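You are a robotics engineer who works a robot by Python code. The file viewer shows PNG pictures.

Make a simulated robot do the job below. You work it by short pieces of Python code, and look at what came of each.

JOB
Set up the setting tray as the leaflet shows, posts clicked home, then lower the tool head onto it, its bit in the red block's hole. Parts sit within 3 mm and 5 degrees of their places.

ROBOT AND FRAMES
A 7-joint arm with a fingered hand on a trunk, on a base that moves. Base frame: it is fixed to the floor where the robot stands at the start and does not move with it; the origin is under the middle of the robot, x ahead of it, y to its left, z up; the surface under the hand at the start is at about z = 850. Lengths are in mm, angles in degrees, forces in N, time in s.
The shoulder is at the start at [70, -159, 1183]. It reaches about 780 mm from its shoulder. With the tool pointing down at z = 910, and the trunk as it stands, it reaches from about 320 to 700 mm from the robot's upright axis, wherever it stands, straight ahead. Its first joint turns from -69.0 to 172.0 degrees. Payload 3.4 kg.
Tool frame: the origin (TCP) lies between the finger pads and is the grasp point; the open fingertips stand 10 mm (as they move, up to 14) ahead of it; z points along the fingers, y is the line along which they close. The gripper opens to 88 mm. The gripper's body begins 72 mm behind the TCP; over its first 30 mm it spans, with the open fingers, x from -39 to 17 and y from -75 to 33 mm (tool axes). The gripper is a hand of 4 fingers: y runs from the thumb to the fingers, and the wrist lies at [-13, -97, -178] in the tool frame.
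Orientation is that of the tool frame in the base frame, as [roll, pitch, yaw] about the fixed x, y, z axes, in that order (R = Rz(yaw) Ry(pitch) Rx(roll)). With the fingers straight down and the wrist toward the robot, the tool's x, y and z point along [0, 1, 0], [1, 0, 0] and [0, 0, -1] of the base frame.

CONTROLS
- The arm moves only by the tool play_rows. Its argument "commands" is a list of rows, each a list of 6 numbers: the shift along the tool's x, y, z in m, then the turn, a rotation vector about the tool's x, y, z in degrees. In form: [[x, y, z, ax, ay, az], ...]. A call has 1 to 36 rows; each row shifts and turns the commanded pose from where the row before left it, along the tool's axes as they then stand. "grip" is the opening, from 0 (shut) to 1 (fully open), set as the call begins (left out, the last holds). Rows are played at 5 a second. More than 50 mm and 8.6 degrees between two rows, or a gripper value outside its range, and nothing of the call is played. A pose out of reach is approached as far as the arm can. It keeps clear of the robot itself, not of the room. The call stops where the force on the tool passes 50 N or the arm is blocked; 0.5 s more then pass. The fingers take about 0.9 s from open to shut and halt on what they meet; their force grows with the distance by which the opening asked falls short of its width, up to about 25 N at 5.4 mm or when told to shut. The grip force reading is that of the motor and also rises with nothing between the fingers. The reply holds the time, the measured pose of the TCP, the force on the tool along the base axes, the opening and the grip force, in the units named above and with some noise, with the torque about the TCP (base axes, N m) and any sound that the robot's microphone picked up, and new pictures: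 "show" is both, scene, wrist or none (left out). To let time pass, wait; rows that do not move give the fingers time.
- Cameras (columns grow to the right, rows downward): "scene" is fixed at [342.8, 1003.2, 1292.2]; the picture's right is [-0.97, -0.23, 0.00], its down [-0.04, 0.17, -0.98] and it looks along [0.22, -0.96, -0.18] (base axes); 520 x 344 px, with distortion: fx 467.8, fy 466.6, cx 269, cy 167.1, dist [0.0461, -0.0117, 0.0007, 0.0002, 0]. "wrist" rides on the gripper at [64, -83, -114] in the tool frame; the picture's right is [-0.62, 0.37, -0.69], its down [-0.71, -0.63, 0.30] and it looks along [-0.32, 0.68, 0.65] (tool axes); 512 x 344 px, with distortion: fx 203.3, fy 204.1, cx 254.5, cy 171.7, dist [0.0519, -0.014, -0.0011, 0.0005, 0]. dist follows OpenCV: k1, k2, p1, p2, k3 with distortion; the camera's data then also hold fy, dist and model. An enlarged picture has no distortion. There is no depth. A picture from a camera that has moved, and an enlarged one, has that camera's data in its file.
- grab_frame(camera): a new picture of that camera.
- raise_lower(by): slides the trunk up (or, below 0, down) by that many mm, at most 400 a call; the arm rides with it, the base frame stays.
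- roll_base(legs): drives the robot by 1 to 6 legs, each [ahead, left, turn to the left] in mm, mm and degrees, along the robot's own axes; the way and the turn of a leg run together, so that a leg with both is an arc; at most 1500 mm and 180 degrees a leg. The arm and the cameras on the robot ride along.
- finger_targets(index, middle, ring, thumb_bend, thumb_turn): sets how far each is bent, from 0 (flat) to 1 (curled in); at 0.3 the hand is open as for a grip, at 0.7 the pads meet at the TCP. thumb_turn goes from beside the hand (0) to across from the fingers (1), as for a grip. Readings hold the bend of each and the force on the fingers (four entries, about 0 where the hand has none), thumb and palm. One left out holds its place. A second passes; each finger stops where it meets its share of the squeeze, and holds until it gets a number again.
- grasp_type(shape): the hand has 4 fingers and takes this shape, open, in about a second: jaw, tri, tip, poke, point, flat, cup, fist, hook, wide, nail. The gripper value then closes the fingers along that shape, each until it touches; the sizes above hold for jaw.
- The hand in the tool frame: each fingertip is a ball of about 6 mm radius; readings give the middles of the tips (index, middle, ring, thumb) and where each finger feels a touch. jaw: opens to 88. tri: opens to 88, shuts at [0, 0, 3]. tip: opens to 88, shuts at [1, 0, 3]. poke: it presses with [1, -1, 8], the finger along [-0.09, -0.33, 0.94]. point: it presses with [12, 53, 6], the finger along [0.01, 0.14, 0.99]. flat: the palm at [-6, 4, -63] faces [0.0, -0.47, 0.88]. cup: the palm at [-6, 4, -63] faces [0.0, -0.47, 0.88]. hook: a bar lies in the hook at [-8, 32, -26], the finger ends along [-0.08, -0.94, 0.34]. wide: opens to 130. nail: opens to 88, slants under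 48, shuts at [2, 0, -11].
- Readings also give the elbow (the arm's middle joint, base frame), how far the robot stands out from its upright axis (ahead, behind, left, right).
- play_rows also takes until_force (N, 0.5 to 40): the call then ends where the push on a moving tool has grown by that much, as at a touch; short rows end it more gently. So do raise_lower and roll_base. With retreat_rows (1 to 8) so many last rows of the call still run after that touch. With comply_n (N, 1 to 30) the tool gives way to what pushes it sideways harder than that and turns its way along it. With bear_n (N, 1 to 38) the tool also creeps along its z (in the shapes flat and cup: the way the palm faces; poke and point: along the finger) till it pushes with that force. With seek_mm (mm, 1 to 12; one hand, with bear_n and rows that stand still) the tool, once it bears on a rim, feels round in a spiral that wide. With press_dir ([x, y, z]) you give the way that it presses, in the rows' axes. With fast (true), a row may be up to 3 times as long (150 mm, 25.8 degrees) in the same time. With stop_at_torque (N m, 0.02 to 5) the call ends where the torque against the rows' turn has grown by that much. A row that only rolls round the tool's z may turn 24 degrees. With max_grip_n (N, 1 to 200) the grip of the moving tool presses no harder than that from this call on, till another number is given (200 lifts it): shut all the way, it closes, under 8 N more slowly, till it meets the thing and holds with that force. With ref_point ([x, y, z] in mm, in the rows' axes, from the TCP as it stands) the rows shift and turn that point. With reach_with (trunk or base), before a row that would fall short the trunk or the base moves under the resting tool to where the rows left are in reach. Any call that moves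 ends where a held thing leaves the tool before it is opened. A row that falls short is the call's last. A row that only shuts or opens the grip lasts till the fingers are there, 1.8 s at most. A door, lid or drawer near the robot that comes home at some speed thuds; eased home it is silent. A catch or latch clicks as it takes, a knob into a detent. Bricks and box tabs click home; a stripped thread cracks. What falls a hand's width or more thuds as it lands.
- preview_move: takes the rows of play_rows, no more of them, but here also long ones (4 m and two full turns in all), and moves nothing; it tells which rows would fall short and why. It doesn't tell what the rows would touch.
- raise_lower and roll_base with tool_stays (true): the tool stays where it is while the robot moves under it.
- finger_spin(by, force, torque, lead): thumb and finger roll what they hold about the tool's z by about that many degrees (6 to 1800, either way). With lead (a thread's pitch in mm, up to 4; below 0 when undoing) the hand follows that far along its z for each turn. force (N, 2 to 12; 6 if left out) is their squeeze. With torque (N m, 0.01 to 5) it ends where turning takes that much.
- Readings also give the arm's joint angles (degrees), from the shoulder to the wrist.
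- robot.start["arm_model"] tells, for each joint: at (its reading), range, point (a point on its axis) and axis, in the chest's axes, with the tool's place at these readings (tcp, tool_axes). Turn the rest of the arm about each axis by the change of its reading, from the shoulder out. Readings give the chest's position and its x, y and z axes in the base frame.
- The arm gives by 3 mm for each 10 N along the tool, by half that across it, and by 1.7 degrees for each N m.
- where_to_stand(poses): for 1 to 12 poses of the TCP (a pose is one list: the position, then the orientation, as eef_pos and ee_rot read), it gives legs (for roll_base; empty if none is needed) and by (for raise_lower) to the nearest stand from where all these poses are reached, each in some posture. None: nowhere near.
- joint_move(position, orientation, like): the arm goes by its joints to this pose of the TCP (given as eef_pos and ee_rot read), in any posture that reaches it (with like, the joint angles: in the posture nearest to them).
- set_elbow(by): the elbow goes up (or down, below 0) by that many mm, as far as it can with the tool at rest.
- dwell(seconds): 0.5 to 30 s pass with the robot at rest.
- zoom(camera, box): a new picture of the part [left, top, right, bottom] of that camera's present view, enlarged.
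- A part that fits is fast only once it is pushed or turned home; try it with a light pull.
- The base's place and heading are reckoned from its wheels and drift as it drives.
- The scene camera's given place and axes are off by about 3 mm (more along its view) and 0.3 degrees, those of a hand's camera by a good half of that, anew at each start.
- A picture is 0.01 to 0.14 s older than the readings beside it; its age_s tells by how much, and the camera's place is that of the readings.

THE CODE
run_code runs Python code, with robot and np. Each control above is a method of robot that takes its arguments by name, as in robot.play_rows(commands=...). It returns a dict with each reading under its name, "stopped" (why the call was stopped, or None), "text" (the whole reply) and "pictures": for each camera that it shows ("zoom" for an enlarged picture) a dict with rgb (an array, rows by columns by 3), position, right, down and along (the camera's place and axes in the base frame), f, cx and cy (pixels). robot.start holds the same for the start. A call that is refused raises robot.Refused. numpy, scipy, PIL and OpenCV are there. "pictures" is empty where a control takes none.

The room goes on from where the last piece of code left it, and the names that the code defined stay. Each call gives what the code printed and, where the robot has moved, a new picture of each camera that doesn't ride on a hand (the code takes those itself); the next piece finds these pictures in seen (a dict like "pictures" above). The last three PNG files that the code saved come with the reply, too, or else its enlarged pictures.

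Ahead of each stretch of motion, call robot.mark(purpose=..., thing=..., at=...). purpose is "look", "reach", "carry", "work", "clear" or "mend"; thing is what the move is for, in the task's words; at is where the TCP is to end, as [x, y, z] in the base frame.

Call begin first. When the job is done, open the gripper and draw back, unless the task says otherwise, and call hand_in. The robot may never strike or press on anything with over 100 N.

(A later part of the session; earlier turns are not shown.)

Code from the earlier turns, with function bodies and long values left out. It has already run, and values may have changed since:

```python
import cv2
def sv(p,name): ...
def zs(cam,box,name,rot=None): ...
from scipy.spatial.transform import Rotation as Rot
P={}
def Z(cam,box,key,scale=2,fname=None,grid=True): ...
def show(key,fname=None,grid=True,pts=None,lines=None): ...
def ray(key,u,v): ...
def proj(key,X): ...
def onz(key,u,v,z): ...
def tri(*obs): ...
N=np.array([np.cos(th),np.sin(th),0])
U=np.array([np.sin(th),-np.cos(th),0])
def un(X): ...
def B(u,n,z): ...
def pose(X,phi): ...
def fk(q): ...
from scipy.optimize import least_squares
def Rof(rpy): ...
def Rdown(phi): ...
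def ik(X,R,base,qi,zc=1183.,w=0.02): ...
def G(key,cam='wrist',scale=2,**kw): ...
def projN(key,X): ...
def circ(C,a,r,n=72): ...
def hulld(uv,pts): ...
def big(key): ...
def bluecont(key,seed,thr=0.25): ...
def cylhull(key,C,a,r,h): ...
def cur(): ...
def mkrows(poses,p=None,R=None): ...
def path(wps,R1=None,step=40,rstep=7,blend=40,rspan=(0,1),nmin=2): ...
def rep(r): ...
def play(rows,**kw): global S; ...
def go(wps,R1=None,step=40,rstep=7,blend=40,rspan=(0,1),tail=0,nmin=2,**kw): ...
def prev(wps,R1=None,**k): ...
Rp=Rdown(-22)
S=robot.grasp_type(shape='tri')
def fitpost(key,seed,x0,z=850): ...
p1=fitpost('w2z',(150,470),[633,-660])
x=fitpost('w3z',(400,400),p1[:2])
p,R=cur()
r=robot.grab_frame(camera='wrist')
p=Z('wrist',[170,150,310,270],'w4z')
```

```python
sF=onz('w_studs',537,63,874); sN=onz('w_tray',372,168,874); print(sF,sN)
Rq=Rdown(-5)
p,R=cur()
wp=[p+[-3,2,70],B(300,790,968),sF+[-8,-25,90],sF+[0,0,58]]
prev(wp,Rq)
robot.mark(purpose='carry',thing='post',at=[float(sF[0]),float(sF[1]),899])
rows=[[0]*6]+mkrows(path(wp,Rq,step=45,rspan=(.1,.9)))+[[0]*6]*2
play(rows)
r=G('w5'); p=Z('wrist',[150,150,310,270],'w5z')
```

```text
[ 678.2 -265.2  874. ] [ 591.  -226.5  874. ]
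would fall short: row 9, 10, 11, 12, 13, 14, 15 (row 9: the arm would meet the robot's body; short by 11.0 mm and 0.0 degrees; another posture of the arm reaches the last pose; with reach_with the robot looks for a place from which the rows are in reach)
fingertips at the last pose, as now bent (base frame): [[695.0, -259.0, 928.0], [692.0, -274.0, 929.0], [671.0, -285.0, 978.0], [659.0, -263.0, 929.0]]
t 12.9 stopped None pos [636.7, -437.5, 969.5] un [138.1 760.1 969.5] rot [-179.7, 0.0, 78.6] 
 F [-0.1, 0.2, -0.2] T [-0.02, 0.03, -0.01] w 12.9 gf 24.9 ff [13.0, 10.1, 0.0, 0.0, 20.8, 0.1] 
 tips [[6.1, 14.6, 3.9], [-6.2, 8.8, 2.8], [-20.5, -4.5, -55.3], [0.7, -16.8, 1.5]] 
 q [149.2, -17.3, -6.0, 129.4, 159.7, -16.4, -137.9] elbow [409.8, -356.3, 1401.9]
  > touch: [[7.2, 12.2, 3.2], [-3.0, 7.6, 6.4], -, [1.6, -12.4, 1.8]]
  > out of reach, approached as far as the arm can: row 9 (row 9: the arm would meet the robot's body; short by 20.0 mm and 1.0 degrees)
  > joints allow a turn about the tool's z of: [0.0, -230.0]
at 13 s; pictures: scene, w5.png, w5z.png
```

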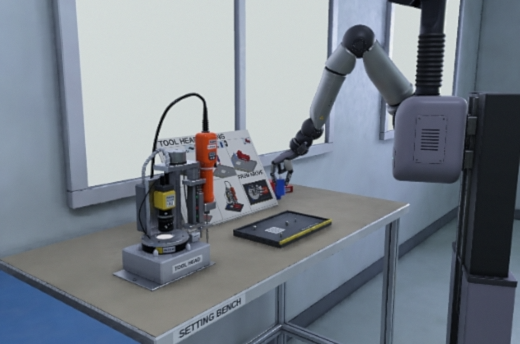

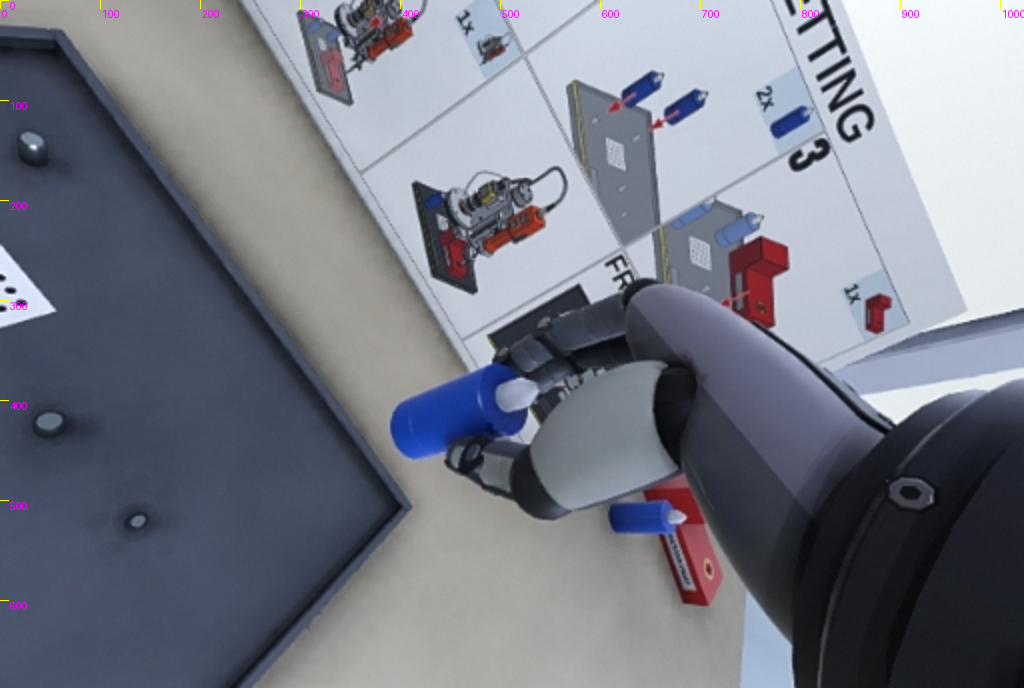

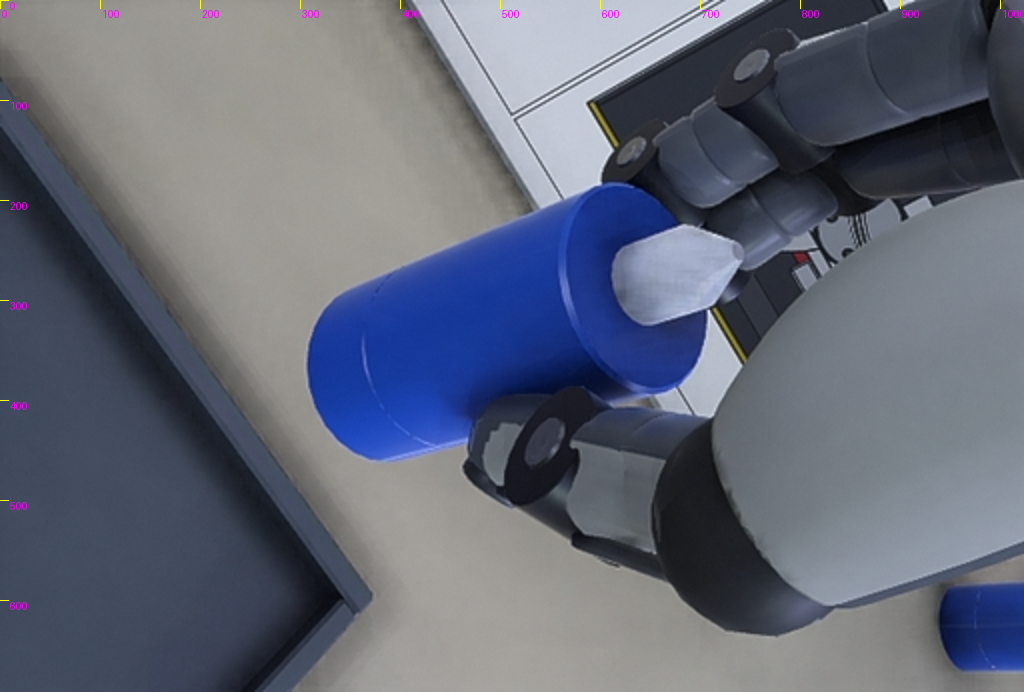

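```python
def fitheld(key,seed,x0=(0,0,37,0,0)):
    p,R=cur(); c=bluecont(key,seed)
    def f(x): return hulld(cylhull(key,p+R@x[:3],R@np.array([np.tan(np.radians(x[3])),np.tan(np.radians(x[4])),-1]),12.78,51.7),c)+.5
    s=least_squares(f,x0,loss='cauchy',f_scale=3); s=least_squares(f,s.x,loss='cauchy',f_scale=0.7)
    print('bottom in tool',np.round(s.x,2).tolist(),'med',np.median(abs(s.fun)),'inl',np.mean(abs(s.fun)<1.5)); return s.x
hx=fitheld('w5z',(400,350))
def base_now(): 
    c=S['chest position']; a=np.array(S['chest axes']); return (c[0]+4,c[1]+2,np.degrees(np.arctan2(a[0][1],a[0][0]))),c[2]
base,zc=base_now(); print(base,zc,S['robot x, y, heading'])
def ikfix(X,R,qi,j,val,base,zc):
    bx,by,h=base; Rb=Rot.from_euler('z',h,degrees=True).as_matrix()
    Xc=Rb.T@(np.array(X)-np.array([bx-4,by-2,zc])); Rc=Rb.T@R
    def f(q):
        p,Rr,_=fk(q); return np.r_[p-Xc,Rot.from_matrix(Rr@Rc.T).as_rotvec()*300,3*(q[j]-val)]
    s=least_squares(f,qi); return s.x,np.linalg.norm(s.fun),fk(s.x)[2]@Rb.T+np.array([bx-4,by-2,zc])
p,R=cur(); q=np.array(S['joint angles'])
for v in range(-10,70,6):
    q,e,js=ikfix(p,R,q,2,v,base,zc); print(q,round(e,1),js[3])
for phi in (-5,15,30):
  print(phi); q=np.array([124.,-5,33,105,78,49,-46])
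  for v in range(60,-21,-10):
    q,e,js=ikfix(sF+[0,0,58],Rdown(phi),q,2,v,base,zc); print(q,round(e,1),js[3])
```

```text
bottom in tool [5.35, -0.68, 37.61, -1.32, 3.11] med 0.8979593946495896 inl 0.5317589576547231
(179.0, -278.8, np.float64(-0.011459155749827723)) 1183.6 [172.8, -277.7, 0.4]
[ 147.8  -25.1  -10.   129.2  142.4  -20.1 -115.5] 0.0 [ 404.8 -323.  1385.1]
[ 149.5  -12.5   -4.   129.2  172.2  -15.1 -153.4] 0.0 [ 408.5 -378.4 1405.1]
[ 149.7    1.3    2.   129.1  210.6  -18.  -200.5] 0.0 [ 410.7 -442.5 1411.3]
[ 148.5   14.8    8.   129.1  228.6  -26.5 -227.2] 0.0 [ 410.8 -504.6 1401.1]
[ 146.1   26.5   14.   129.1  234.5  -35.6 -241.1] 0.0 [ 409.3 -555.8 1379.3]
[ 142.7   35.9   20.   129.1  236.1  -43.4 -249.6] 0.0 [ 407.  -593.5 1353.1]
[ 138.7   43.2   26.   129.1  236.2  -49.8 -255.5] 0.0 [ 404.4 -619.9 1327.1]
[ 134.2   48.9   32.   129.1  235.6  -54.9 -259.9] 0.0 [ 401.9 -638.2 1303.4]
[ 129.4   53.2   38.   129.1  234.8  -59.1 -263.4] 0.0 [ 399.6 -650.9 1282.5]
[ 124.4   56.5   44.   129.1  234.   -62.6 -266.2] 0.0 [ 397.5 -659.9 1264.1]
[ 119.2   59.1   50.   129.1  233.1  -65.5 -268.6] 0.0 [ 395.7 -666.3 1247.8]
[ 113.9   61.1   56.   129.1  232.3  -68.  -270.7] 0.0 [ 394.  -671.  1233.2]
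[ 108.6   62.6   62.   129.1  231.5  -70.3 -272.6] 0.0 [ 392.4 -674.4 1219.9]
[ 103.2   63.7   68.   129.1  230.7  -72.3 -274.3] 0.0 [ 391.  -676.8 1207.7]
-5
[104.9  22.7  60.  108.   55.6  65.9 -76.7] 0.0 [ 507.3 -522.6 1239.2]
[113.7  16.8  50.  108.   60.4  57.6 -70.8] 0.0 [ 503.3 -497.6 1277.7]
[122.3   8.5  40.  108.   65.1  47.6 -64.3] 0.0 [ 492.9 -460.6 1314.8]
[130.2  -2.9  30.  108.   69.6  35.2 -56.5] 0.0 [ 473.7 -408.9 1345.1]
[137.2 -17.6  20.  108.   71.8  20.4 -45.4] 0.0 [ 443.9 -343.2 1359.1]
[142.3 -34.7  10.  108.   43.3   5.   -3.1] 0.0 [ 406.2 -273.8 1346.2]
[144.2 -51.    0.  108.  111.6 -12.4 -58.7] 0.0 [ 371.1 -219.9 1309.7]
[142.3 -63.1 -10.  108.  108.2 -23.4 -45.8] 0.0 [ 347.4 -190.2 1270. ]
[137.2 -70.6 -20.  108.  109.2 -30.4 -40.5] 0.0 [ 334.2 -176.9 1240.4]
15
[104.4  29.2  60.  109.8  53.3  52.6 -96.4] 0.0 [ 496.7 -552.6 1234. ]
[112.9  23.9  50.  109.8  55.4  45.3 -89.5] 0.0 [ 496.  -530.8 1270.2]
[121.   16.2  40.  109.8  56.5  36.7 -80.6] 0.0 [ 490.9 -497.9 1306.4]
[128.5   5.7  30.  109.8  54.2  26.5 -67.2] 0.0 [ 479.4 -450.8 1338.9]
[134.9  -8.1  20.  109.8  38.6  15.6 -38.9] 0.0 [ 459.2 -388.2 1359.5]
[139.4 -24.4  10.  109.7 -18.6  12.1  32.1] 0.0 [ 430.7 -317.2 1357.5]
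[141.1 -40.7  -0.  109.7 -50.6  21.8  77.5] 0.0 [ 400.5 -255.  1331. ]
[139.4 -53.8 -10.  109.7 -56.1  32.   94.2] 0.0 [ 376.6 -214.7 1294.1]
[134.9 -62.7 -20.  109.7 -56.3  39.4 102.7] 0.0 [ 361.1 -193.4 1261.4]
30
[ 103.9   32.8   60.   108.6   58.    42.  -115.7] 0.0 [ 489.6 -568.4 1230.2]
[ 112.1   27.9   50.   108.6   58.8   34.9 -108.7] 0.0 [ 490.5 -548.9 1264.1]
[119.8  20.8  40.  108.6  57.7  26.8 -98.9] 0.0 [ 488.4 -519.6 1298.6]
[126.9  11.1  30.  108.6  49.7  17.5 -80.9] 0.0 [ 481.6 -477.3 1330.7]
[132.8  -1.5  20.  108.6  11.1  10.  -31. ] 0.0 [ 468.3 -420.2 1354.1]
[136.8 -16.6  10.  108.6 -45.2  15.4  38.1] 0.0 [ 448.  -352.8 1359.2]
[138.3 -32.   -0.  108.6 -57.8  27.3  63.7] 0.0 [ 424.1 -289.  1341.9]
[136.8 -45.3 -10.  108.6 -58.6  38.2  76.2] 0.0 [ 402.7 -242.2 1310.7]
[132.8 -55.  -20.  108.6 -56.9  46.4  83.8] 0.0 [ 386.9 -213.9 1278.3]
at 13 s; pictures: none, as the robot has not moved
```

```python
for phi in (-40,-30,-20,10,25):
    print('phi',phi); prev([sF+[-8,-25,90],sF+[0,0,58]],Rdown(phi),rspan=(0,.5))
qa=np.array(S['joint angles'])
for phi,q3 in [(-5,40),(-15,40),(-24,40),(-15,30)]:
    qb,e,js=ikfix(sF+[0,0,70],Rdown(phi),np.array([124.,-5,33,105,78,49,-46]),2,q3,base,zc); print(phi,qb)
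    for t in np.linspace(0,1,9):
        pp,RR,_=fk(qa+(qb-qa)*t); pp=pp+np.array([base[0]-4,base[1]-2,zc]); print('   ',un(pp),'tilt',round(np.degrees(np.arccos(-RR[2,2])),1))
```

```text
phi -40
would fall short: row 1, 2, 3, 4, 5, 6, 7, 8, 9, 10, 11 (row 1: the arm would meet the robot's body; short by 6.0 mm and 2.0 degrees; another posture of the arm reaches the last pose; with reach_with the robot looks for a place from which the rows are in reach)
fingertips at the last pose, as now bent (base frame): [[693.0, -269.0, 925.0], [680.0, -275.0, 926.0], [661.0, -278.0, 984.0], [666.0, -253.0, 927.0]]
phi -30
would fall short: row 1, 2, 3, 4, 5, 6, 7, 8 (row 1: the arm would meet the robot's body; short by 8.0 mm and 2.0 degrees; another posture of the arm reaches the last pose; with reach_with the robot looks for a place from which the rows are in reach)
fingertips at the last pose, as now bent (base frame): [[693.0, -267.0, 925.0], [682.0, -274.0, 926.0], [663.0, -280.0, 984.0], [664.0, -255.0, 927.0]]
phi -20
would fall short: row 1, 2, 3, 4, 5, 6, 7 (row 1: the arm would meet the robot's body; short by 10.0 mm and 1.0 degrees; another posture of the arm reaches the last pose; with reach_with the robot looks for a place from which the rows are in reach)
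fingertips at the last pose, as now bent (base frame): [[693.0, -264.0, 925.0], [684.0, -273.0, 926.0], [666.0, -283.0, 984.0], [663.0, -258.0, 927.0]]
phi 10
would fall short: row 6, 7, 8, 9 (row 6: the arm would meet the robot's body; short by 28.0 mm and 0.0 degrees; another posture of the arm reaches the last pose; with reach_with the robot looks for a place from which the rows are in reach)
fingertips at the last pose, as now bent (base frame): [[691.0, -256.0, 925.0], [687.0, -269.0, 926.0], [677.0, -286.0, 984.0], [661.0, -266.0, 927.0]]
phi 25
every row is in reach
fingertips at the last pose, as now bent (base frame): [[688.0, -252.0, 925.0], [688.0, -266.0, 926.0], [682.0, -285.0, 984.0], [662.0, -270.0, 927.0]]
-5 [124.5   8.5  40.  108.5  67.5  47.  -65.6]
    [138.1 759.4 969.8] tilt 0.1
    [115.7 721.8 938.7] tilt 10.5
    [ 99.3 691.1 918.5] tilt 18.2
    [ 85.1 670.8 906.4] tilt 22.8
    [ 69.5 662.2 900.5] tilt 24.2
    [ 49.8 665.1 900.1] tilt 22.5
    [ 24.8 678.  906. ] tilt 17.7
    [ -4.8 699.3 919.9] tilt 10.1
code23:8: RuntimeWarning: invalid value encountered in arccos
  pp,RR,_=fk(qa+(qb-qa)*t); pp=pp+np.array([base[0]-4,base[1]-2,zc]); print('   ',un(pp),'tilt',round(np.degrees(np.arccos(-RR[2,2])),1))
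    [-36.2 727.3 944. ] tilt nan
-15 [124.8   4.5  40.  106.3  74.   51.4 -59.6]
    [138.1 759.4 969.8] tilt 0.1
    [115.4 723.4 939.4] tilt 10.4
    [ 98.7 694.  919.3] tilt 18.0
    [ 84.3 674.6 907.2] tilt 22.6
    [ 68.6 666.3 901.3] tilt 24.1
    [ 49.1 669.  900.9] tilt 22.4
    [ 24.3 681.1 906.8] tilt 17.6
    [ -5.  701.1 920.6] tilt 10.1
    [-36.2 727.3 944. ] tilt nan
-24 [124.8   1.2  40.  103.5  80.4  55.2 -55.1]
    [138.1 759.4 969.8] tilt 0.1
    [114.7 725.3 940.1] tilt 10.2
    [ 97.2 697.3 920.2] tilt 17.7
    [ 82.  678.7 908.1] tilt 22.2
    [ 65.9 670.7 902.2] tilt 23.7
    [ 46.3 672.9 901.9] tilt 22.0
    [ 22.  684.1 907.9] tilt 17.4
    [ -6.3 702.8 921.4] tilt 9.9
    [-36.2 727.3 944. ] tilt nan
-15 [133.   -7.2  30.  106.3  82.   38.  -55.5]
    [138.1 759.4 969.8] tilt 0.1
    [115.6 735.  948.9] tilt 7.6
    [ 97.8 715.1 933.8] tilt 13.2
    [ 82.2 701.5 923.8] tilt 16.7
    [ 66.2 695.  918. ] tilt 18.0
    [ 47.5 695.6 916.5] tilt 16.9
    [ 24.5 702.1 919.6] tilt 13.5
    [ -3.6 713.2 928.3] tilt 7.8
    [-36.2 727.3 944. ] tilt nan
at 13 s; pictures: scene
```

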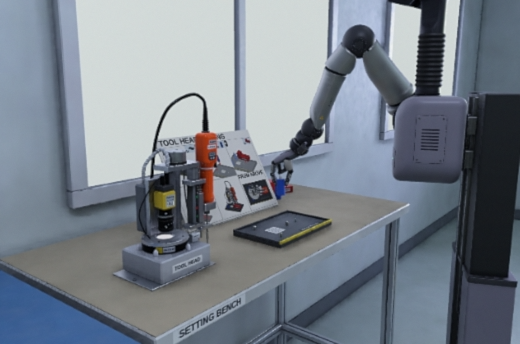

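```python
Rq=Rdown(-12); tgt=sF+[-6,-6,108]
qb,e,js=ikfix(tgt,Rq,np.array([124.,-5,33,105,78,49,-46]),2,36,base,zc); print(qb,e)
lo=1e9
for t in np.linspace(0,1,9):
    pp,RR,_=fk(qa+(qb-qa)*t); pp=pp+np.array([base[0]-4,base[1]-2,zc]); print('   ',un(pp),un(pp+RR[:,2]*38)); lo=min(lo,pp[2])
if lo>925:
    robot.mark(purpose='carry',thing='post',at=[float(sF[0]),float(sF[1]),899])
    S=robot.joint_move(position=[float(v) for v in tgt],orientation=[180,0,78],like=[float(v) for v in qb]); rep(S)
    r=G('w6'); p=Z('wrist',[110,150,290,270],'w6z')
```

```text
[135.7   2.6  36.  110.3  81.5  43.6 -63.9] 6.667833836012001e-10
    [138.1 759.4 969.8] [138.2 759.3 931.8]
    [115.5 729.2 948.1] [116.2 723.5 910.5]
    [ 97.8 704.5 934.6] [100.  694.9 897.8]
    [ 82.6 687.7 927.6] [ 86.5 676.  891.6]
    [ 67.  679.8 926.2] [ 72.3 667.9 890.5]
    [ 49.  680.8 930.1] [ 55.  670.1 894.1]
    [ 27.1 689.6 939.8] [ 32.5 681.4 903. ]
    [  0.9 704.7 956.5] [  4.4 700.2 919. ]
    [-28.3 724.3 982. ] [-28.3 724.3 944. ]
Traceback (most recent call last):
  File "code24", line 9, in <module>
    S=robot.joint_move(position=[float(v) for v in tgt],orientation=[180,0,78],like=[float(v) for v in qb]); rep(S)
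Refused: it found no way there; nothing moved
at 13 s; pictures: scene
```

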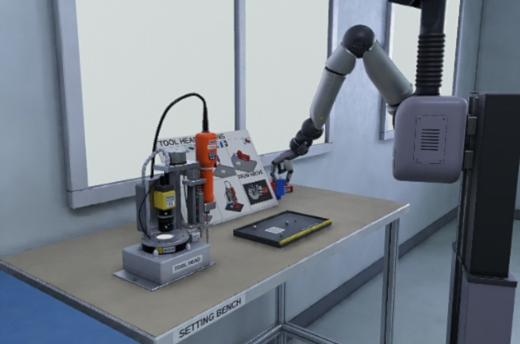

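```python
done=False
for phi,dz,q3 in [(-8,118,31),(-8,135,33),(0,135,30)]:
    tgt=sF+[-6,-6,dz]
    qb,e,js=ikfix(tgt,Rdown(phi),np.array([124.,-5,33,105,78,49,-46]),2,q3,base,zc)
    tr=np.array([un(fk(qa+(qb-qa)*t)[0]+np.array([base[0]-4,base[1]-2,zc])) for t in np.linspace(0,1,11)])
    print(qb,'lowest',tr[:,2].min(),'max n',tr[:,1].max())
    try:
        S=robot.joint_move(position=[float(v) for v in tgt],orientation=[180,0,90+phi],like=[float(v) for v in qb]); rep(S); done=True; break
    except robot.Refused as ex: print(ex)
if done: r=G('w6'); p=Z('wrist',[70,150,290,290],'w6z')
```

```text
[141.6  -2.1  31.  111.4  85.2  34.1 -66.5] lowest 939.9359283667769 max n 759.3816516704962
it found no way there; nothing moved
[142.9   0.6  33.  111.4  88.2  36.4 -71. ] lowest 943.5987532564163 max n 759.3816516704962
it found no way there; nothing moved
[144.7   0.2  30.  112.8  85.3  28.5 -74.8] lowest 948.124604995944 max n 759.3816516704962
it found no way there; nothing moved
at 13 s; pictures: scene
```

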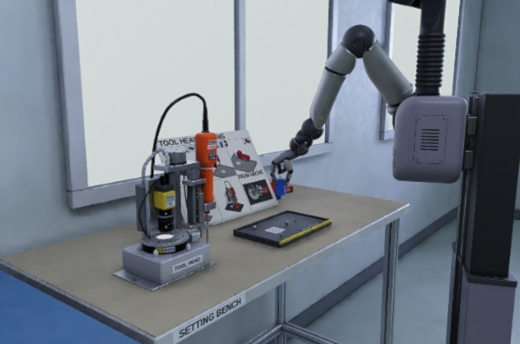

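```python
def jpath(qa,qb,pa,pb,n,lift=0,tiltk=1.0):
    out=[];p0,R0=cur(); k=np.arange(n)+.5; v=np.minimum(1,np.minimum(k/1.5,(n-k)/2.5)); f=np.cumsum(v)/v.sum()
    off=np.array([base[0]-4,base[1]-2,zc]); e0=pa-(fk(qa)[0]+off); e1=pb-(fk(qb)[0]+off)
    for t in f:
        pp,RR,_=fk(qa+(qb-qa)*t); RR=Rot.from_matrix(RR).as_matrix()
        out.append((pp+off+e0*(1-t)+e1*t+[0,0,lift*4*t*(1-t)],RR))
    return out
p,R=cur()
for phi,dz,q3,lift in [(-8,66,30,30),(-8,66,36,40),(0,66,28,25),(-15,66,36,40)]:
    tgt=sF+[-5,-5,dz]
    qb,e,js=ikfix(tgt,Rdown(phi),np.array([124.,-5,33,105,78,49,-46]),2,q3,base,zc)
    ps=jpath(qa,qb,p,tgt,12,lift); print(qb,[int(x[0][2]) for x in ps]); print(robot.preview_move(commands=mkrows(ps))['text'])
```

```text
[132.4  -3.3  30.  109.5  72.5  36.1 -55.4] [966, 959, 954, 950, 946, 943, 940, 937, 936, 937, 939, 940]
would fall short: row 8 (row 8: the arm would meet the robot's body; short by 6.0 mm and 1.0 degrees; another posture of the arm reaches the last pose; with reach_with the robot looks for a place from which the rows are in reach)
fingertips at the last pose, as now bent (base frame): [[688.0, -266.0, 933.0], [680.0, -277.0, 934.0], [665.0, -290.0, 992.0], [656.0, -266.0, 935.0]]
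[127.6   4.2  36.  109.5  69.4  44.2 -59.7] [966, 958, 953, 949, 946, 943, 940, 937, 936, 937, 939, 940]
would fall short: row 9 (row 9: the arm would meet the robot's body; short by 20.0 mm and 4.0 degrees; another posture of the arm reaches the last pose; with reach_with the robot looks for a place from which the rows are in reach)
fingertips at the last pose, as now bent (base frame): [[688.0, -265.0, 933.0], [680.0, -277.0, 934.0], [665.0, -290.0, 992.0], [656.0, -266.0, 935.0]]
[133.3  -2.5  28.  110.9  65.4  30.5 -56.2] [966, 958, 952, 947, 943, 940, 937, 935, 934, 936, 938, 940]
would fall short: row 8 (row 8: the arm would meet the robot's body; short by 7.0 mm and 1.0 degrees; another posture of the arm reaches the last pose; with reach_with the robot looks for a place from which the rows are in reach)
fingertips at the last pose, as now bent (base frame): [[687.0, -263.0, 933.0], [681.0, -275.0, 934.0], [668.0, -290.0, 992.0], [656.0, -268.0, 935.0]]
[127.8   1.3  36.  107.9  74.8  47.  -56.2] [966, 958, 953, 950, 947, 944, 941, 938, 937, 937, 939, 940]
would fall short: row 9 (row 9: the arm would meet the robot's body; short by 22.0 mm and 5.0 degrees; another posture of the arm reaches the last pose; with reach_with the robot looks for a place from which the rows are in reach)
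fingertips at the last pose, as now bent (base frame): [[688.0, -267.0, 934.0], [680.0, -277.0, 935.0], [663.0, -288.0, 993.0], [657.0, -264.0, 936.0]]
at 13 s; pictures: scene
```

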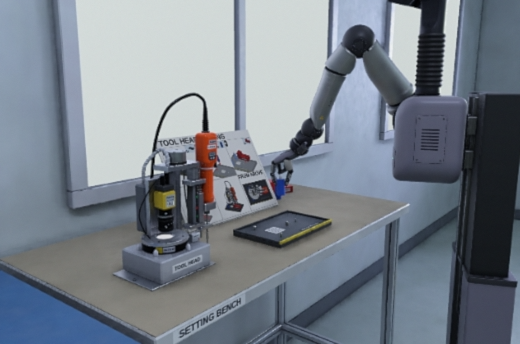

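```python
ok=[]
for phi,q3,n,lift in [(-8,26,12,22),(0,24,12,20),(5,24,12,20),(10,26,12,22),(-8,30,17,30),(0,28,17,25),(-8,24,16,20),(10,30,14,30),(-15,24,14,20)]:
    tgt=sF+[-5,-5,66]
    qb,e,js=ikfix(tgt,Rdown(phi),np.array([124.,-5,33,105,78,49,-46]),2,q3,base,zc)
    ps=jpath(qa,qb,p,tgt,n,lift); t=robot.preview_move(commands=mkrows(ps))['text'].split('\n')[0]; print(phi,q3,n,qb,min(int(x[0][2]) for x in ps),t[:110])
```

```text
-8 26 12 [135.5  -9.   26.  109.5  74.5  30.1 -52.1] 936 would fall short: row 8 (row 8: the arm would meet the robot's body; short by 19.0 mm and 3.0 degrees; another
0 24 12 [136.2  -8.4  24.  110.9  65.   24.7 -50.5] 936 would fall short: row 8 (row 8: the arm would meet the robot's body; short by 15.0 mm and 2.0 degrees; another
5 24 12 [135.7  -6.   24.  111.4  58.9  23.2 -51.2] 935 would fall short: row 8 (row 8: the arm would meet the robot's body; short by 10.0 mm and 1.0 degrees; another
10 26 12 [133.7  -0.6  26.  111.7  55.4  24.1 -56.9] 934 would fall short: row 9 (row 9: the arm would meet the robot's body; short by 22.0 mm and 4.0 degrees; another
-8 30 17 [132.4  -3.3  30.  109.5  72.5  36.1 -55.4] 936 would fall short: row 12 (row 12: the arm would meet the robot's body; short by 13.0 mm and 2.0 degrees; anoth
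0 28 17 [133.3  -2.5  28.  110.9  65.4  30.5 -56.2] 934 would fall short: row 12 (row 12: the arm would meet the robot's body; short by 11.0 mm and 2.0 degrees; anoth
-8 24 16 [136.9 -12.1  24.  109.5  75.4  27.  -50.3] 937 would fall short: row 9 (row 9: the arm would meet the robot's body; short by 4.0 mm and 0.0 degrees; another 
10 30 14 [130.9   4.8  30.  111.7  57.6  29.  -64.2] 935 would fall short: row 11 (row 11: the arm would meet the robot's body; short by 21.0 mm and 4.0 degrees; anoth
-15 24 14 [137.3 -15.1  24.  107.9  84.8  29.1 -51. ] 938 would fall short: row 7 (row 7: the arm would meet the robot's body; short by 4.0 mm and 0.0 degrees; another
at 13 s; pictures: scene
```

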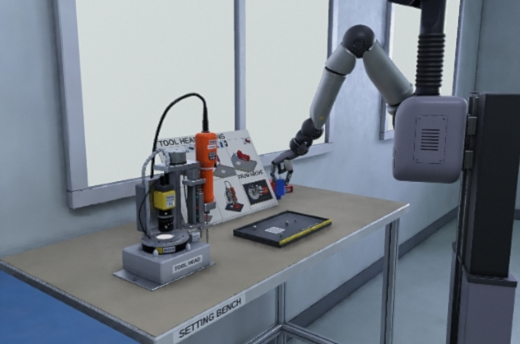

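```python
tgt=sF+[-5,-5,66]
qb,e,js=ikfix(tgt,Rdown(-8),np.array([124.,-5,33,105,78,49,-46]),2,33,base,zc)
ps=jpath(qa,qb,p,tgt,14,45)[:6]
t=robot.preview_move(commands=mkrows(ps))['text']; print(t,[un(x[0]) for x in ps])
if t.startswith('every'):
    robot.mark(purpose='carry',thing='post',at=[float(sF[0]),float(sF[1]),899])
    play(mkrows(ps))
    p,R=cur(); q=np.array(S['joint angles']); 
    for v in np.arange(0,50,8)+q[2]:
        q,e,js=ikfix(p,R,q,2,v,base,zc); print(q,round(e,1),js[3])
```

```text
every row is in reach
fingertips at the last pose, as now bent (base frame): [[601.0, -349.0, 944.0], [595.0, -361.0, 948.0], [602.0, -374.0, 1007.0], [573.0, -351.0, 957.0]] [array([132.9, 753. , 968. ]), array([119.5, 732.6, 964.3]), array([108.6, 714.7, 961.7]), array([ 99.3, 699.9, 959.7]), array([ 90.7, 689. , 957.9]), array([ 81.9, 682.1, 955.8])]
t 14.7 stopped None pos [586.7, -352.0, 954.3] un [ 80.6 679.4 954.3] rot [-159.4, 2.1, 85.2] 
 F [0.2, 0.6, -0.3] T [-0.01, -0.01, -0.02] w 12.5 gf 25.0 ff [13.1, 9.5, 0.1, 0.1, 21.1, 0.0] 
 tips [[7.1, 13.1, 3.7], [-6.2, 8.8, 2.8], [-20.5, -4.5, -55.3], [0.4, -15.4, 2.1]] 
 q [148.7, -6.2, 13.6, 122.5, 138.6, 14.0, -121.8] elbow [412.0, -402.2, 1407.1]
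  > touch: [[6.7, 10.9, 3.2], [-3.0, 5.7, 5.1], -, [1.4, -13.1, 1.7]]
  > joints allow a turn about the tool's z of: [10.0, -50.0]
[ 148.6   -5.8   13.6  122.6  138.3   14.1 -121.6] 0.0 [ 413.5 -402.  1406.4]
[143.9   8.9  21.6 122.5 107.5  26.9 -98.3] 0.0 [ 430.3 -470.3 1393.1]
[138.1  20.6  29.6 122.5  96.2  39.  -93.7] 0.0 [ 441.6 -522.3 1366.5]
[131.8  29.3  37.6 122.5  89.6  49.1 -93. ] 0.0 [ 448.4 -559.  1335.6]
[125.   35.7  45.6 122.5  85.   57.4 -93.4] 0.0 [ 452.2 -584.2 1305. ]
[118.   40.4  53.6 122.5  81.3  64.3 -94.4] 0.0 [ 454.1 -601.4 1276.3]
[110.8  43.8  61.6 122.5  78.2  70.3 -95.6] 0.0 [ 454.7 -613.1 1249.5]
at 15 s; pictures: scene
```

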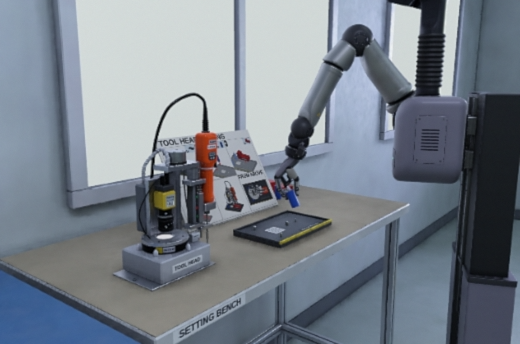

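```python
S=robot.set_elbow(by=-125); rep(S)
def sgo(wps,R1=None,step=40,rstep=7,blend=40,rspan=(0,1),tail=0,head=0,nmin=2,**kw):
    rows=[[0.]*6]*head+mkrows(path(wps,R1,step,rstep,blend,rspan,nmin))+[[0.]*6]*tail
    t=robot.preview_move(commands=rows)['text']
    if not t.startswith('every'): print('NOT PLAYED',t); return None
    print(len(rows),'rows'); return play(rows,**kw)
Rq=Rdown(-12)
hov=sF+[0,0,37.6+14]-Rq@np.array([5,-1,0])
if S['joint angles'][2]>35 and sgo([hov+[-10,-10,18],hov],Rq,step=30,rspan=(0,.8),tail=2):
    r=G('w6'); p=Z('wrist',[130,150,290,270],'w6z')
```

```text
t 16.7 stopped None pos [586.9, -352.4, 954.2] un [ 80.8 679.8 954.2] rot [-159.4, 2.1, 85.2] 
 F [0.1, 0.2, -0.7] T [0.02, 0.0, -0.05] w 7.1 gf 24.8 ff [19.5, 8.9, 0.1, 0.1, 18.2, 0.0] 
 tips [[12.5, 16.1, 4.2], [-7.9, -0.9, -0.8], [-20.5, -4.5, -55.3], [-1.4, -9.4, 0.9]] 
 q [117.9, 40.0, 53.2, 122.5, 80.9, 64.1, -94.1] elbow [456.6, -600.1, 1278.0]
  > touch: [[11.5, 13.4, 3.9], [-3.8, 1.3, 0.0], -, [0.8, -6.9, 1.0]]
9 rows
t 18.7 stopped None pos [680.2, -269.8, 925.7] un [-32.7 731.  925.7] rot [-180.0, 0.5, 78.0] 
 F [0.5, -0.3, -1.5] T [-0.01, 0.0, 0.03] w 5.1 gf 25.1 ff [21.8, 0.2, 0.0, 0.0, 22.3, 0.1] 
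 tips [[8.9, 18.1, 5.2], [-8.1, -5.2, -2.9], [-20.5, -4.5, -55.3], [3.2, -10.9, 1.5]] 
 q [109.2, 17.3, 53.7, 106.3, 59.9, 65.3, -67.7] elbow [510.0, -498.0, 1259.6]
  > mean force: [0.43, -0.02, -0.91]
  > touch: [[9.0, 13.7, 5.3], [-1.2, 7.0, -8.4], -, [3.8, -7.8, 2.0]]
  > joints allow a turn about the tool's z of: [280.0, -60.0]
at 19 s; pictures: scene, w6.png, w6z.png
```

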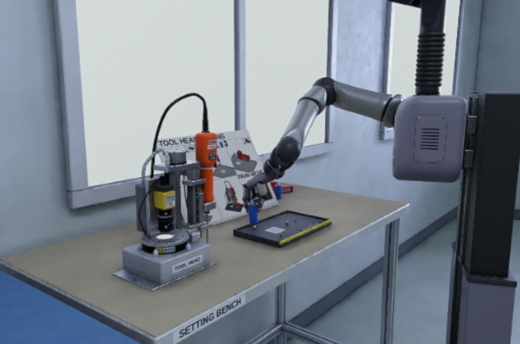

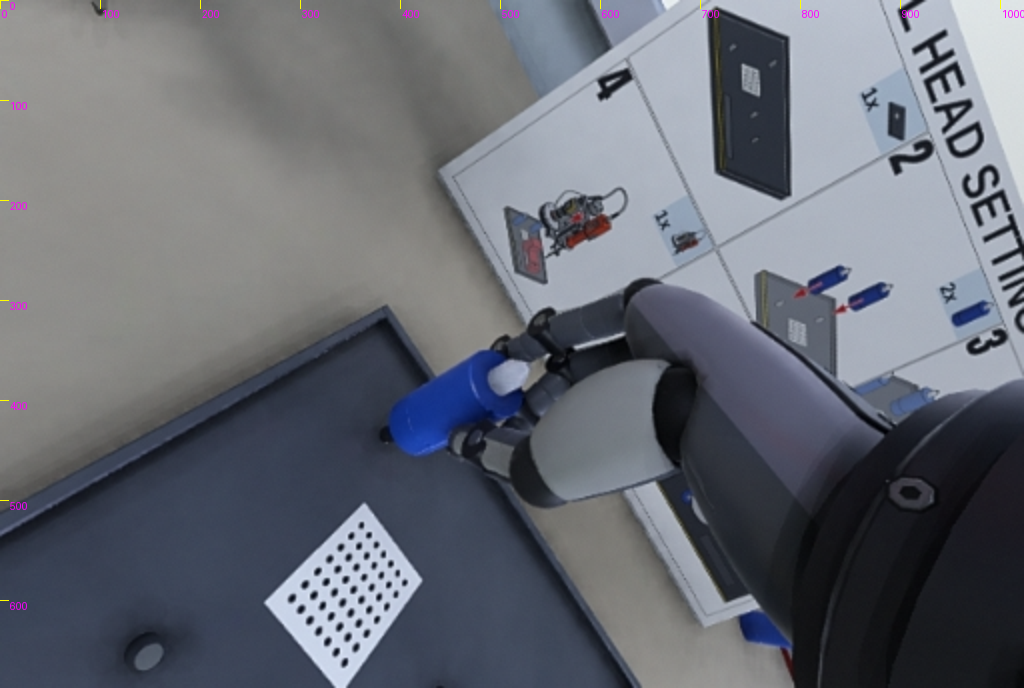

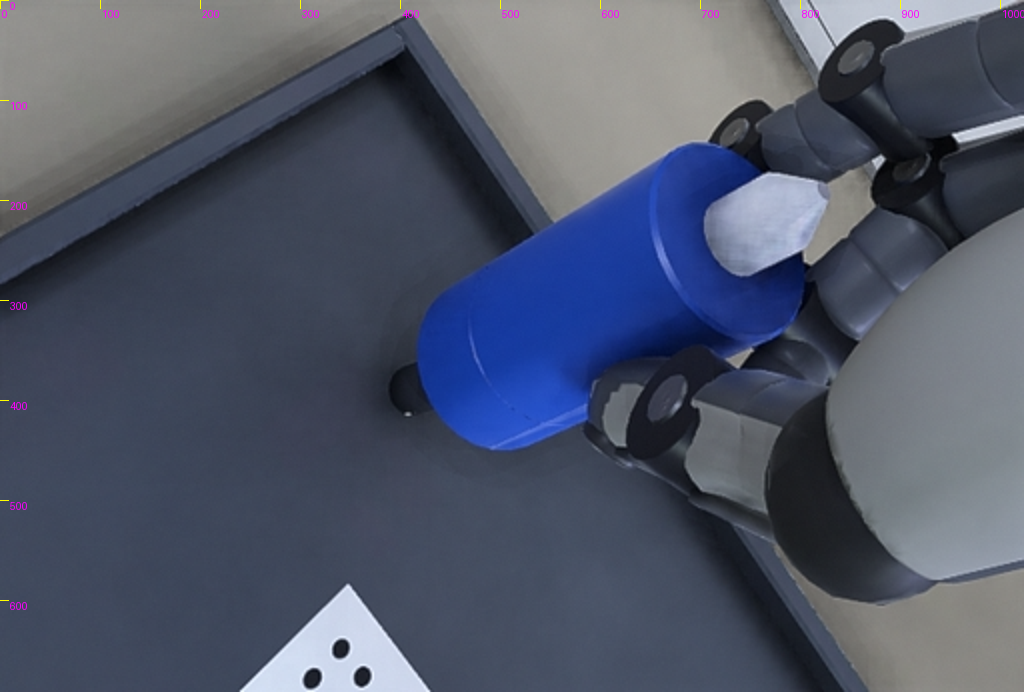

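```python
im=big('w6z'); print([ (im[y,x].round(), round((im[y,x,2]-im[y,x,0])/(im[y,x,2]+im[y,x,0]+10),2)) for x,y in [(300,400),(480,380),(680,330),(760,310),(690,160),(430,350)]])
def bluecont(key,seed,thr=0.36):
    im=cv2.GaussianBlur(big(key),(0,0),1.0); m=((im[...,2]-im[...,0])/(im[...,2]+im[...,0]+10)>thr).astype(np.uint8)
    cs,_=cv2.findContours(m,cv2.RETR_EXTERNAL,cv2.CHAIN_APPROX_NONE)
    c=max(cs,key=lambda c:cv2.pointPolygonTest(c,tuple(map(float,seed)),True))[:,0].astype(float)
    return c[abs(hulld(c,c))<1.5]
def fitheld(key,seed,tip=None,x0=(0,0,37,0,0)):
    p,R=cur(); c=bluecont(key,seed)
    def ax(x): a=R@np.array([np.tan(np.radians(x[3])),np.tan(np.radians(x[4])),-1]); return a/np.linalg.norm(a)
    def f(x):
        e=hulld(cylhull(key,p+R@x[:3],ax(x),12.78,51.7),c)+.5
        if tip is not None: e=np.r_[e,np.tile(projN(key,p+R@x[:3]+ax(x)*TIPH)[0]-tip,20)]
        return e
    s=least_squares(f,x0,loss='cauchy',f_scale=3); s=least_squares(f,s.x,loss='cauchy',f_scale=0.7); x=s.x
    print('bottom in tool',np.round(s.x,2).tolist(),'med',np.median(abs(s.fun)),'inl',np.mean(abs(s.fun)<1.5),'base',p+R@x[:3],'axis',np.round(ax(x),3).tolist())
    C=p+R@x[:3]; show(key,lines=[circ(C,ax(x),12.78),circ(C+ax(x)*51.7,ax(x),12.78)],pts=[C+ax(x)*TIPH]); return C,ax(x)
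o,d=ray('w3z',711,301); t=np.linalg.lstsq(np.c_[d,[0,0,-1]],np.array([632.97,-659.37,850])-o,rcond=None); TIPH=t[0][1]; print('tip',TIPH,t[1])
C,a=fitheld('w6z',(500,380)); C,a=fitheld('w6z',(500,380),tip=(822,190))
p=Z('scene',[235,190,295,240],'s6')
p=Z('wrist',[40,240,220,344],'w6t')
```

```text
[(array([58., 64., 81.]), np.float64(0.15)), (array([ 22.,  59., 162.]), np.float64(0.72)), (array([10., 26., 82.]), np.float64(0.71)), (array([ 24.,  44., 117.]), np.float64(0.62)), (array([ 36.,  60., 144.]), np.float64(0.57)), (array([ 20.,  51., 145.]), np.float64(0.71))]
tip 67.19762373503875 [0.]
bottom in tool [7.57, -1.03, 34.07, 3.4, 4.64] med 0.7519262683447039 inl 0.7515400410677618 base [ 680.7 -262.5  891.6] axis [0.093, 0.05, 0.994]
bottom in tool [7.81, -1.41, 33.05, 4.25, 3.73] med 0.6467901858181904 inl 0.7438330170777988 base [ 680.4 -262.2  892.6] axis [0.081, 0.067, 0.994]
at 19 s; pictures: w6z.png, s6.png, w6t.png
```

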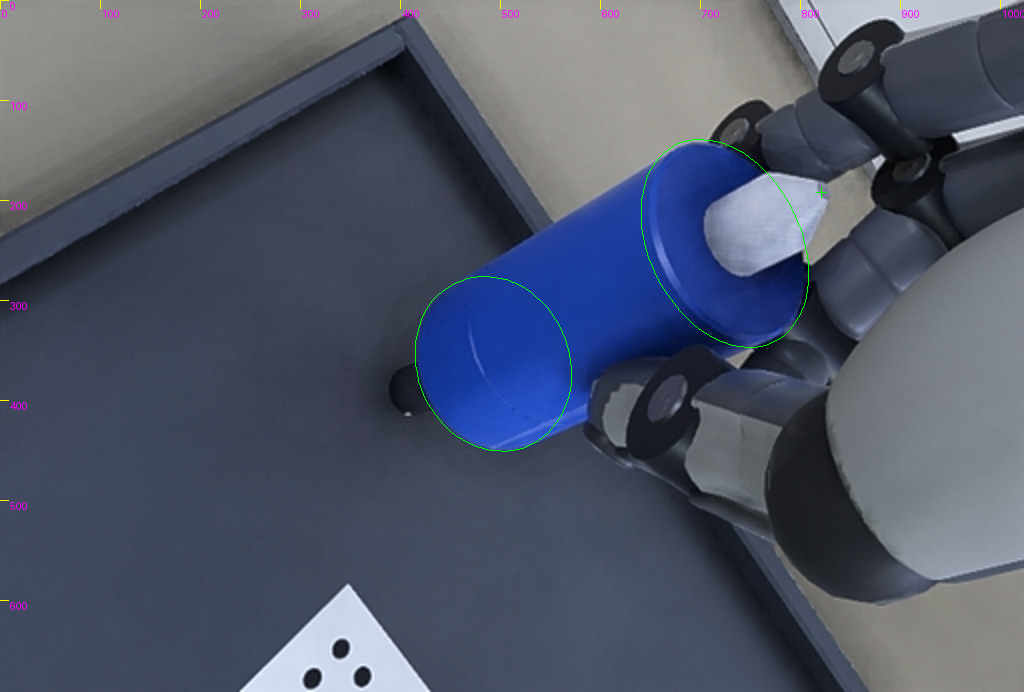

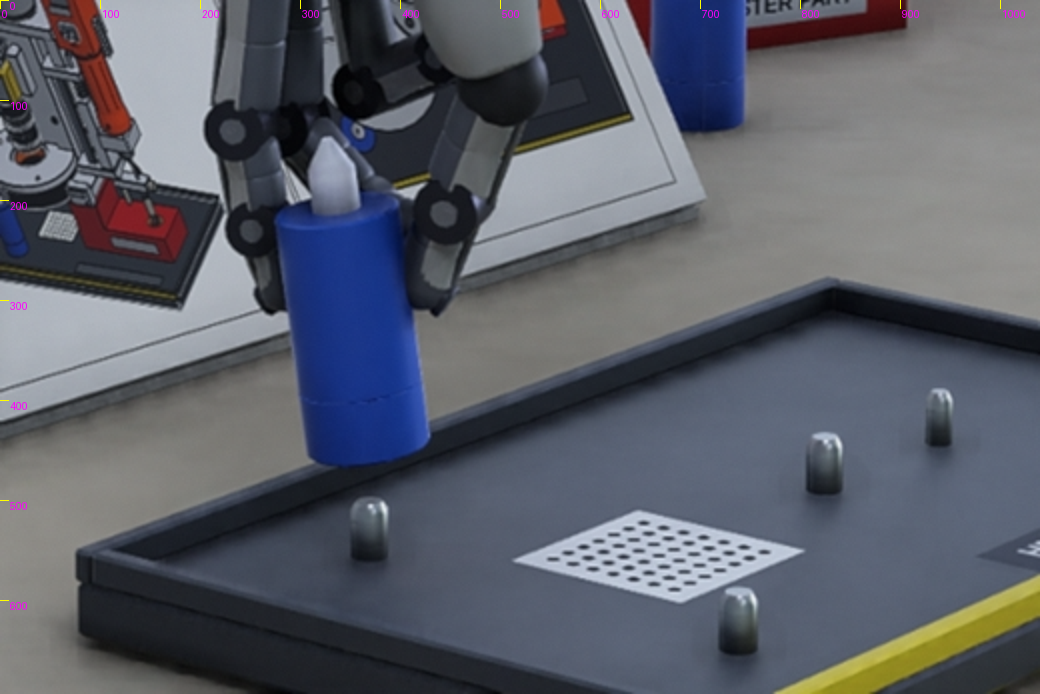

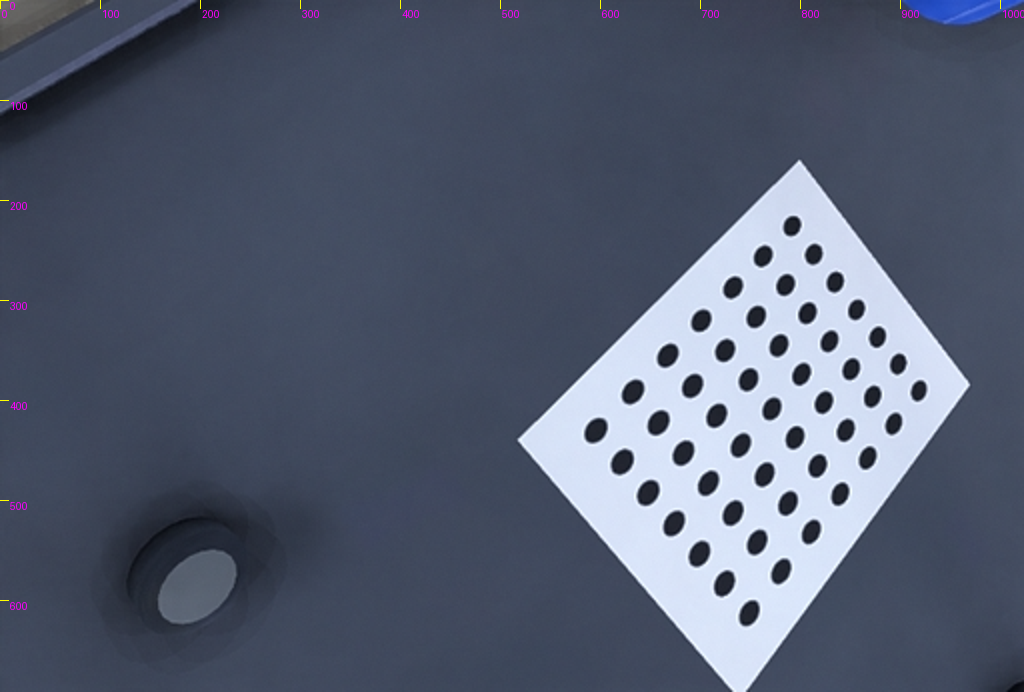

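```python
for z in (860,862,864):
    A=[onz('w6t',800,160,z),onz('w6t',517,440,z),onz('w6t',970,384,z)]
    A0=[onz('w_studs',453,133,z),onz('w_studs',272,114,z),onz('w_studs',523,288,z)]
    print(z,A,np.linalg.norm(A[0]-A[1]),np.linalg.norm(A[0]-A[2]),'\n   ',A0,np.linalg.norm(A0[0]-A0[1]),np.linalg.norm(A0[0]-A0[2]))
    print('   near stud',onz('w6t',197,586,z+12),'far base',onz('w6z',418,388,z))
```

```text
860 [array([ 652.7, -269.4,  860. ]), array([ 611.4, -250.5,  860. ]), array([ 634. , -310.6,  860. ])] 45.4252529448652 45.26923608860461 
    [array([ 651.5, -267.7,  860. ]), array([ 610.8, -249.5,  860. ]), array([ 633., -308.,  860.])] 44.58322592639124 44.35671390092494
   near stud [ 593.9 -225.1  872. ] far base [ 684.1 -266.6  860. ]
862 [array([ 652.3, -268.5,  862. ]), array([ 611.4, -249.9,  862. ]), array([ 633.8, -309.3,  862. ])] 44.92359360809133 44.769299743064984 
    [array([ 649.6, -268.6,  862. ]), array([ 609.1, -250.4,  862. ]), array([ 631.2, -308.7,  862. ])] 44.379043531491305 44.153568886494334
   near stud [ 594.1 -224.7  874. ] far base [ 683.3 -265.8  862. ]
864 [array([ 651.9, -267.7,  864. ]), array([ 611.5, -249.2,  864. ]), array([ 633.5, -308. ,  864. ])] 44.421934271317554 44.26936339752547 
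    [array([ 647.8, -269.4,  864. ]), array([ 607.4, -251.4,  864. ]), array([ 629.4, -309.3,  864. ])] 44.174861136591446 43.95042387206373
   near stud [ 594.3 -224.3  876. ] far base [ 682.5 -264.9  864. ]
at 19 s; pictures: none, as the robot has not moved
```

```python
def dots(key,quad):
    im=big(key).mean(2); m=np.zeros(im.shape,np.uint8); q=np.array(quad,float); q=q.mean(0)+(q-q.mean(0))*0.93
    cv2.fillConvexPoly(m,q.astype(np.int32),1); v=im[m>0]; thr=(np.percentile(v,1)+np.percentile(v,80))/2
    n,lab,st,cen=cv2.connectedComponentsWithStats(((im<thr)&(m>0)).astype(np.uint8))
    ar=st[1:,4]; return cen[1:][(ar>0.4*np.median(ar))&(ar<2.2*np.median(ar))]
d0=dots('w_studs',[(453,133),(272,114),(349,280),(523,288)]); d6=dots('w6t',[(800,160),(517,440),(740,699),(970,384)]); ds=dots('s_studs',[(251,443),(493,504),(670,429),(432,372)])
def gridfit(key,d,z):
    X=np.array([onz(key,u,v,z) for u,v in d]); c=X.mean(0); ij=np.round(np.c_[(X-c)@U,(X-c)@N]/5)
    def f(x):
        e1=np.array([np.cos(x[2]),np.sin(x[2])]); e2=np.array([-e1[1],e1[0]])
        return (x[:2]+x[3]*(np.outer(ij[:,0],e1)+np.outer(ij[:,1],e2))-X[:,:2]).ravel()
    s=least_squares(f,[c[0],c[1],np.arctan2(U[1],U[0]),5]); print(key,len(d),z,np.round(s.x[:2],2),'phi',round(np.degrees(s.x[2])+90,2),'pitch',round(s.x[3],4),'rms',round(s.fun.std(),3)); return s.x,ij
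gridfit('w_studs',d0,862);gridfit('w6t',d6,862);gridfit('w6t',d6,864);gridfit('s_studs',ds,865.6);
```

```text
w_studs 49 862 [ 620.1 -279.5] phi -24.23 pitch 5.274 rms 0.031
w6t 49 862 [ 622.6 -279.5] phi -24.41 pitch 5.3779 rms 0.019
w6t 49 864 [ 622.5 -278.5] phi -24.41 pitch 5.3178 rms 0.018
s_studs 49 865.6 [ 627.6 -288.5] phi -24.93 pitch 5.365 rms 0.147
at 19 s; pictures: none, as the robot has not moved
```

```python
TR=dict(c=np.array([622.5,-278.5,864.]),phi=-24.41)
def TP(a,b,h=0):
    t=np.radians(TR['phi']); return TR['c']+a*np.array([np.sin(t),-np.cos(t),0])+b*np.array([np.cos(t),np.sin(t),0])+[0,0,h]
SC0={k:np.array(P['s_all'][k],float) for k in ('position','right','down','along')}
def setscene(x):
    global SCX; SCX=np.array(x)
    Rr=Rot.from_rotvec(np.radians(x[3:6])).as_matrix()
    for k,p in P.items():
        if k.startswith('s'):
            p['position']=SC0['position']+x[:3]
            for a in ('right','down','along'): p[a]=Rr@SC0[a]
cal=[('s_studs',251,443,TP(-22.1,22.1)),('s_studs',493,504,TP(-22.1,-22.1)),('s_studs',670,429,TP(22.1,-22.1)),('s_studs',432,372,TP(22.1,22.1)),
 ('s_studs',47,358,TP(-37.5,47.8,12)),('s_studs',574,487,TP(-37.5,-47.8,12)),('s_studs',698,265,TP(60,0,12)),('s_studs',862,201,TP(104.1,0,12)),
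 ('s_post',554,291,np.array([633,-659,917.2])),('s_post',254,236,np.array([721,-766.5,901.3])),('s_post',409,268,np.array([702.7,-859.2,875.5]))]
def fcal(x):
    setscene(x); e=[]
    for k,u,v,X in cal:
        o,d=ray(k,u,v); w=X-o; w=w-d*(w@d); e+= [w@P[k]['right']/0.5,w@P[k]['down']/0.5]
    return np.r_[e,x[:3]/4,x[3:]/0.3]
s=least_squares(fcal,np.zeros(6)); setscene(s.x); print(np.round(s.x,2).tolist(),s.fun*0.5)
def fit2(views,x0):
    cs=[(k,bluecont(k,seed),tip,w) for k,seed,tip,w in views]
    def ax(x): a=np.array([np.tan(np.radians(x[3])),np.tan(np.radians(x[4])),1]); return a/np.linalg.norm(a)
    def f(x):
        e=[]
        for i,(k,c,tip,w) in enumerate(cs):
            sh=x[5:7] if k.startswith('s') else np.zeros(2)
            e.append(w*(hulld(cylhull(k,x[:3],ax(x),12.78,51.7)+sh,c)+.5))
            if tip is not None: e.append(w*np.tile(projN(k,x[:3]+ax(x)*TIPH)[0]+sh-tip,30))
        return np.concatenate(e+[x[5:7]*0.3])
    s=least_squares(f,list(x0)+[0,0,0,0],loss='cauchy',f_scale=4); s=least_squares(f,s.x,loss='cauchy',f_scale=1.5); x=s.x
    print(np.round(x,2).tolist(),np.median(abs(s.fun))); C,a=x[:3],ax(x)
    for k,*_ in views: show(k,lines=[circ(C,a,12.78),circ(C+a*51.7,a,12.78)],pts=[C+a*TIPH,TP(-37.5,47.8,12),TP(-37.5,-47.8,12)])
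    return C,a
C,a=fit2([('w6z',(500,380),(822,190),1),('s6',(360,350),(329,138),1)],C)
```

```text
[6.05, 0.6, -1.03, 0.13, 0.19, -0.33] [-0.   0.4 -0.   0.  -0.  -0.  -0.2  0.1  0.2  0.2  0.2 -0.1 -0.3 -0.1
 -0.5 -0.4  0.3 -0.4  0.3  0.5  0.1 -0.   0.8  0.1 -0.1  0.2  0.3 -0.6]
[681.04, -262.99, 890.09, 6.8, 2.05, -1.02, 7.66] 0.8169381140853602
at 19 s; pictures: w6z.png, s6.png
```

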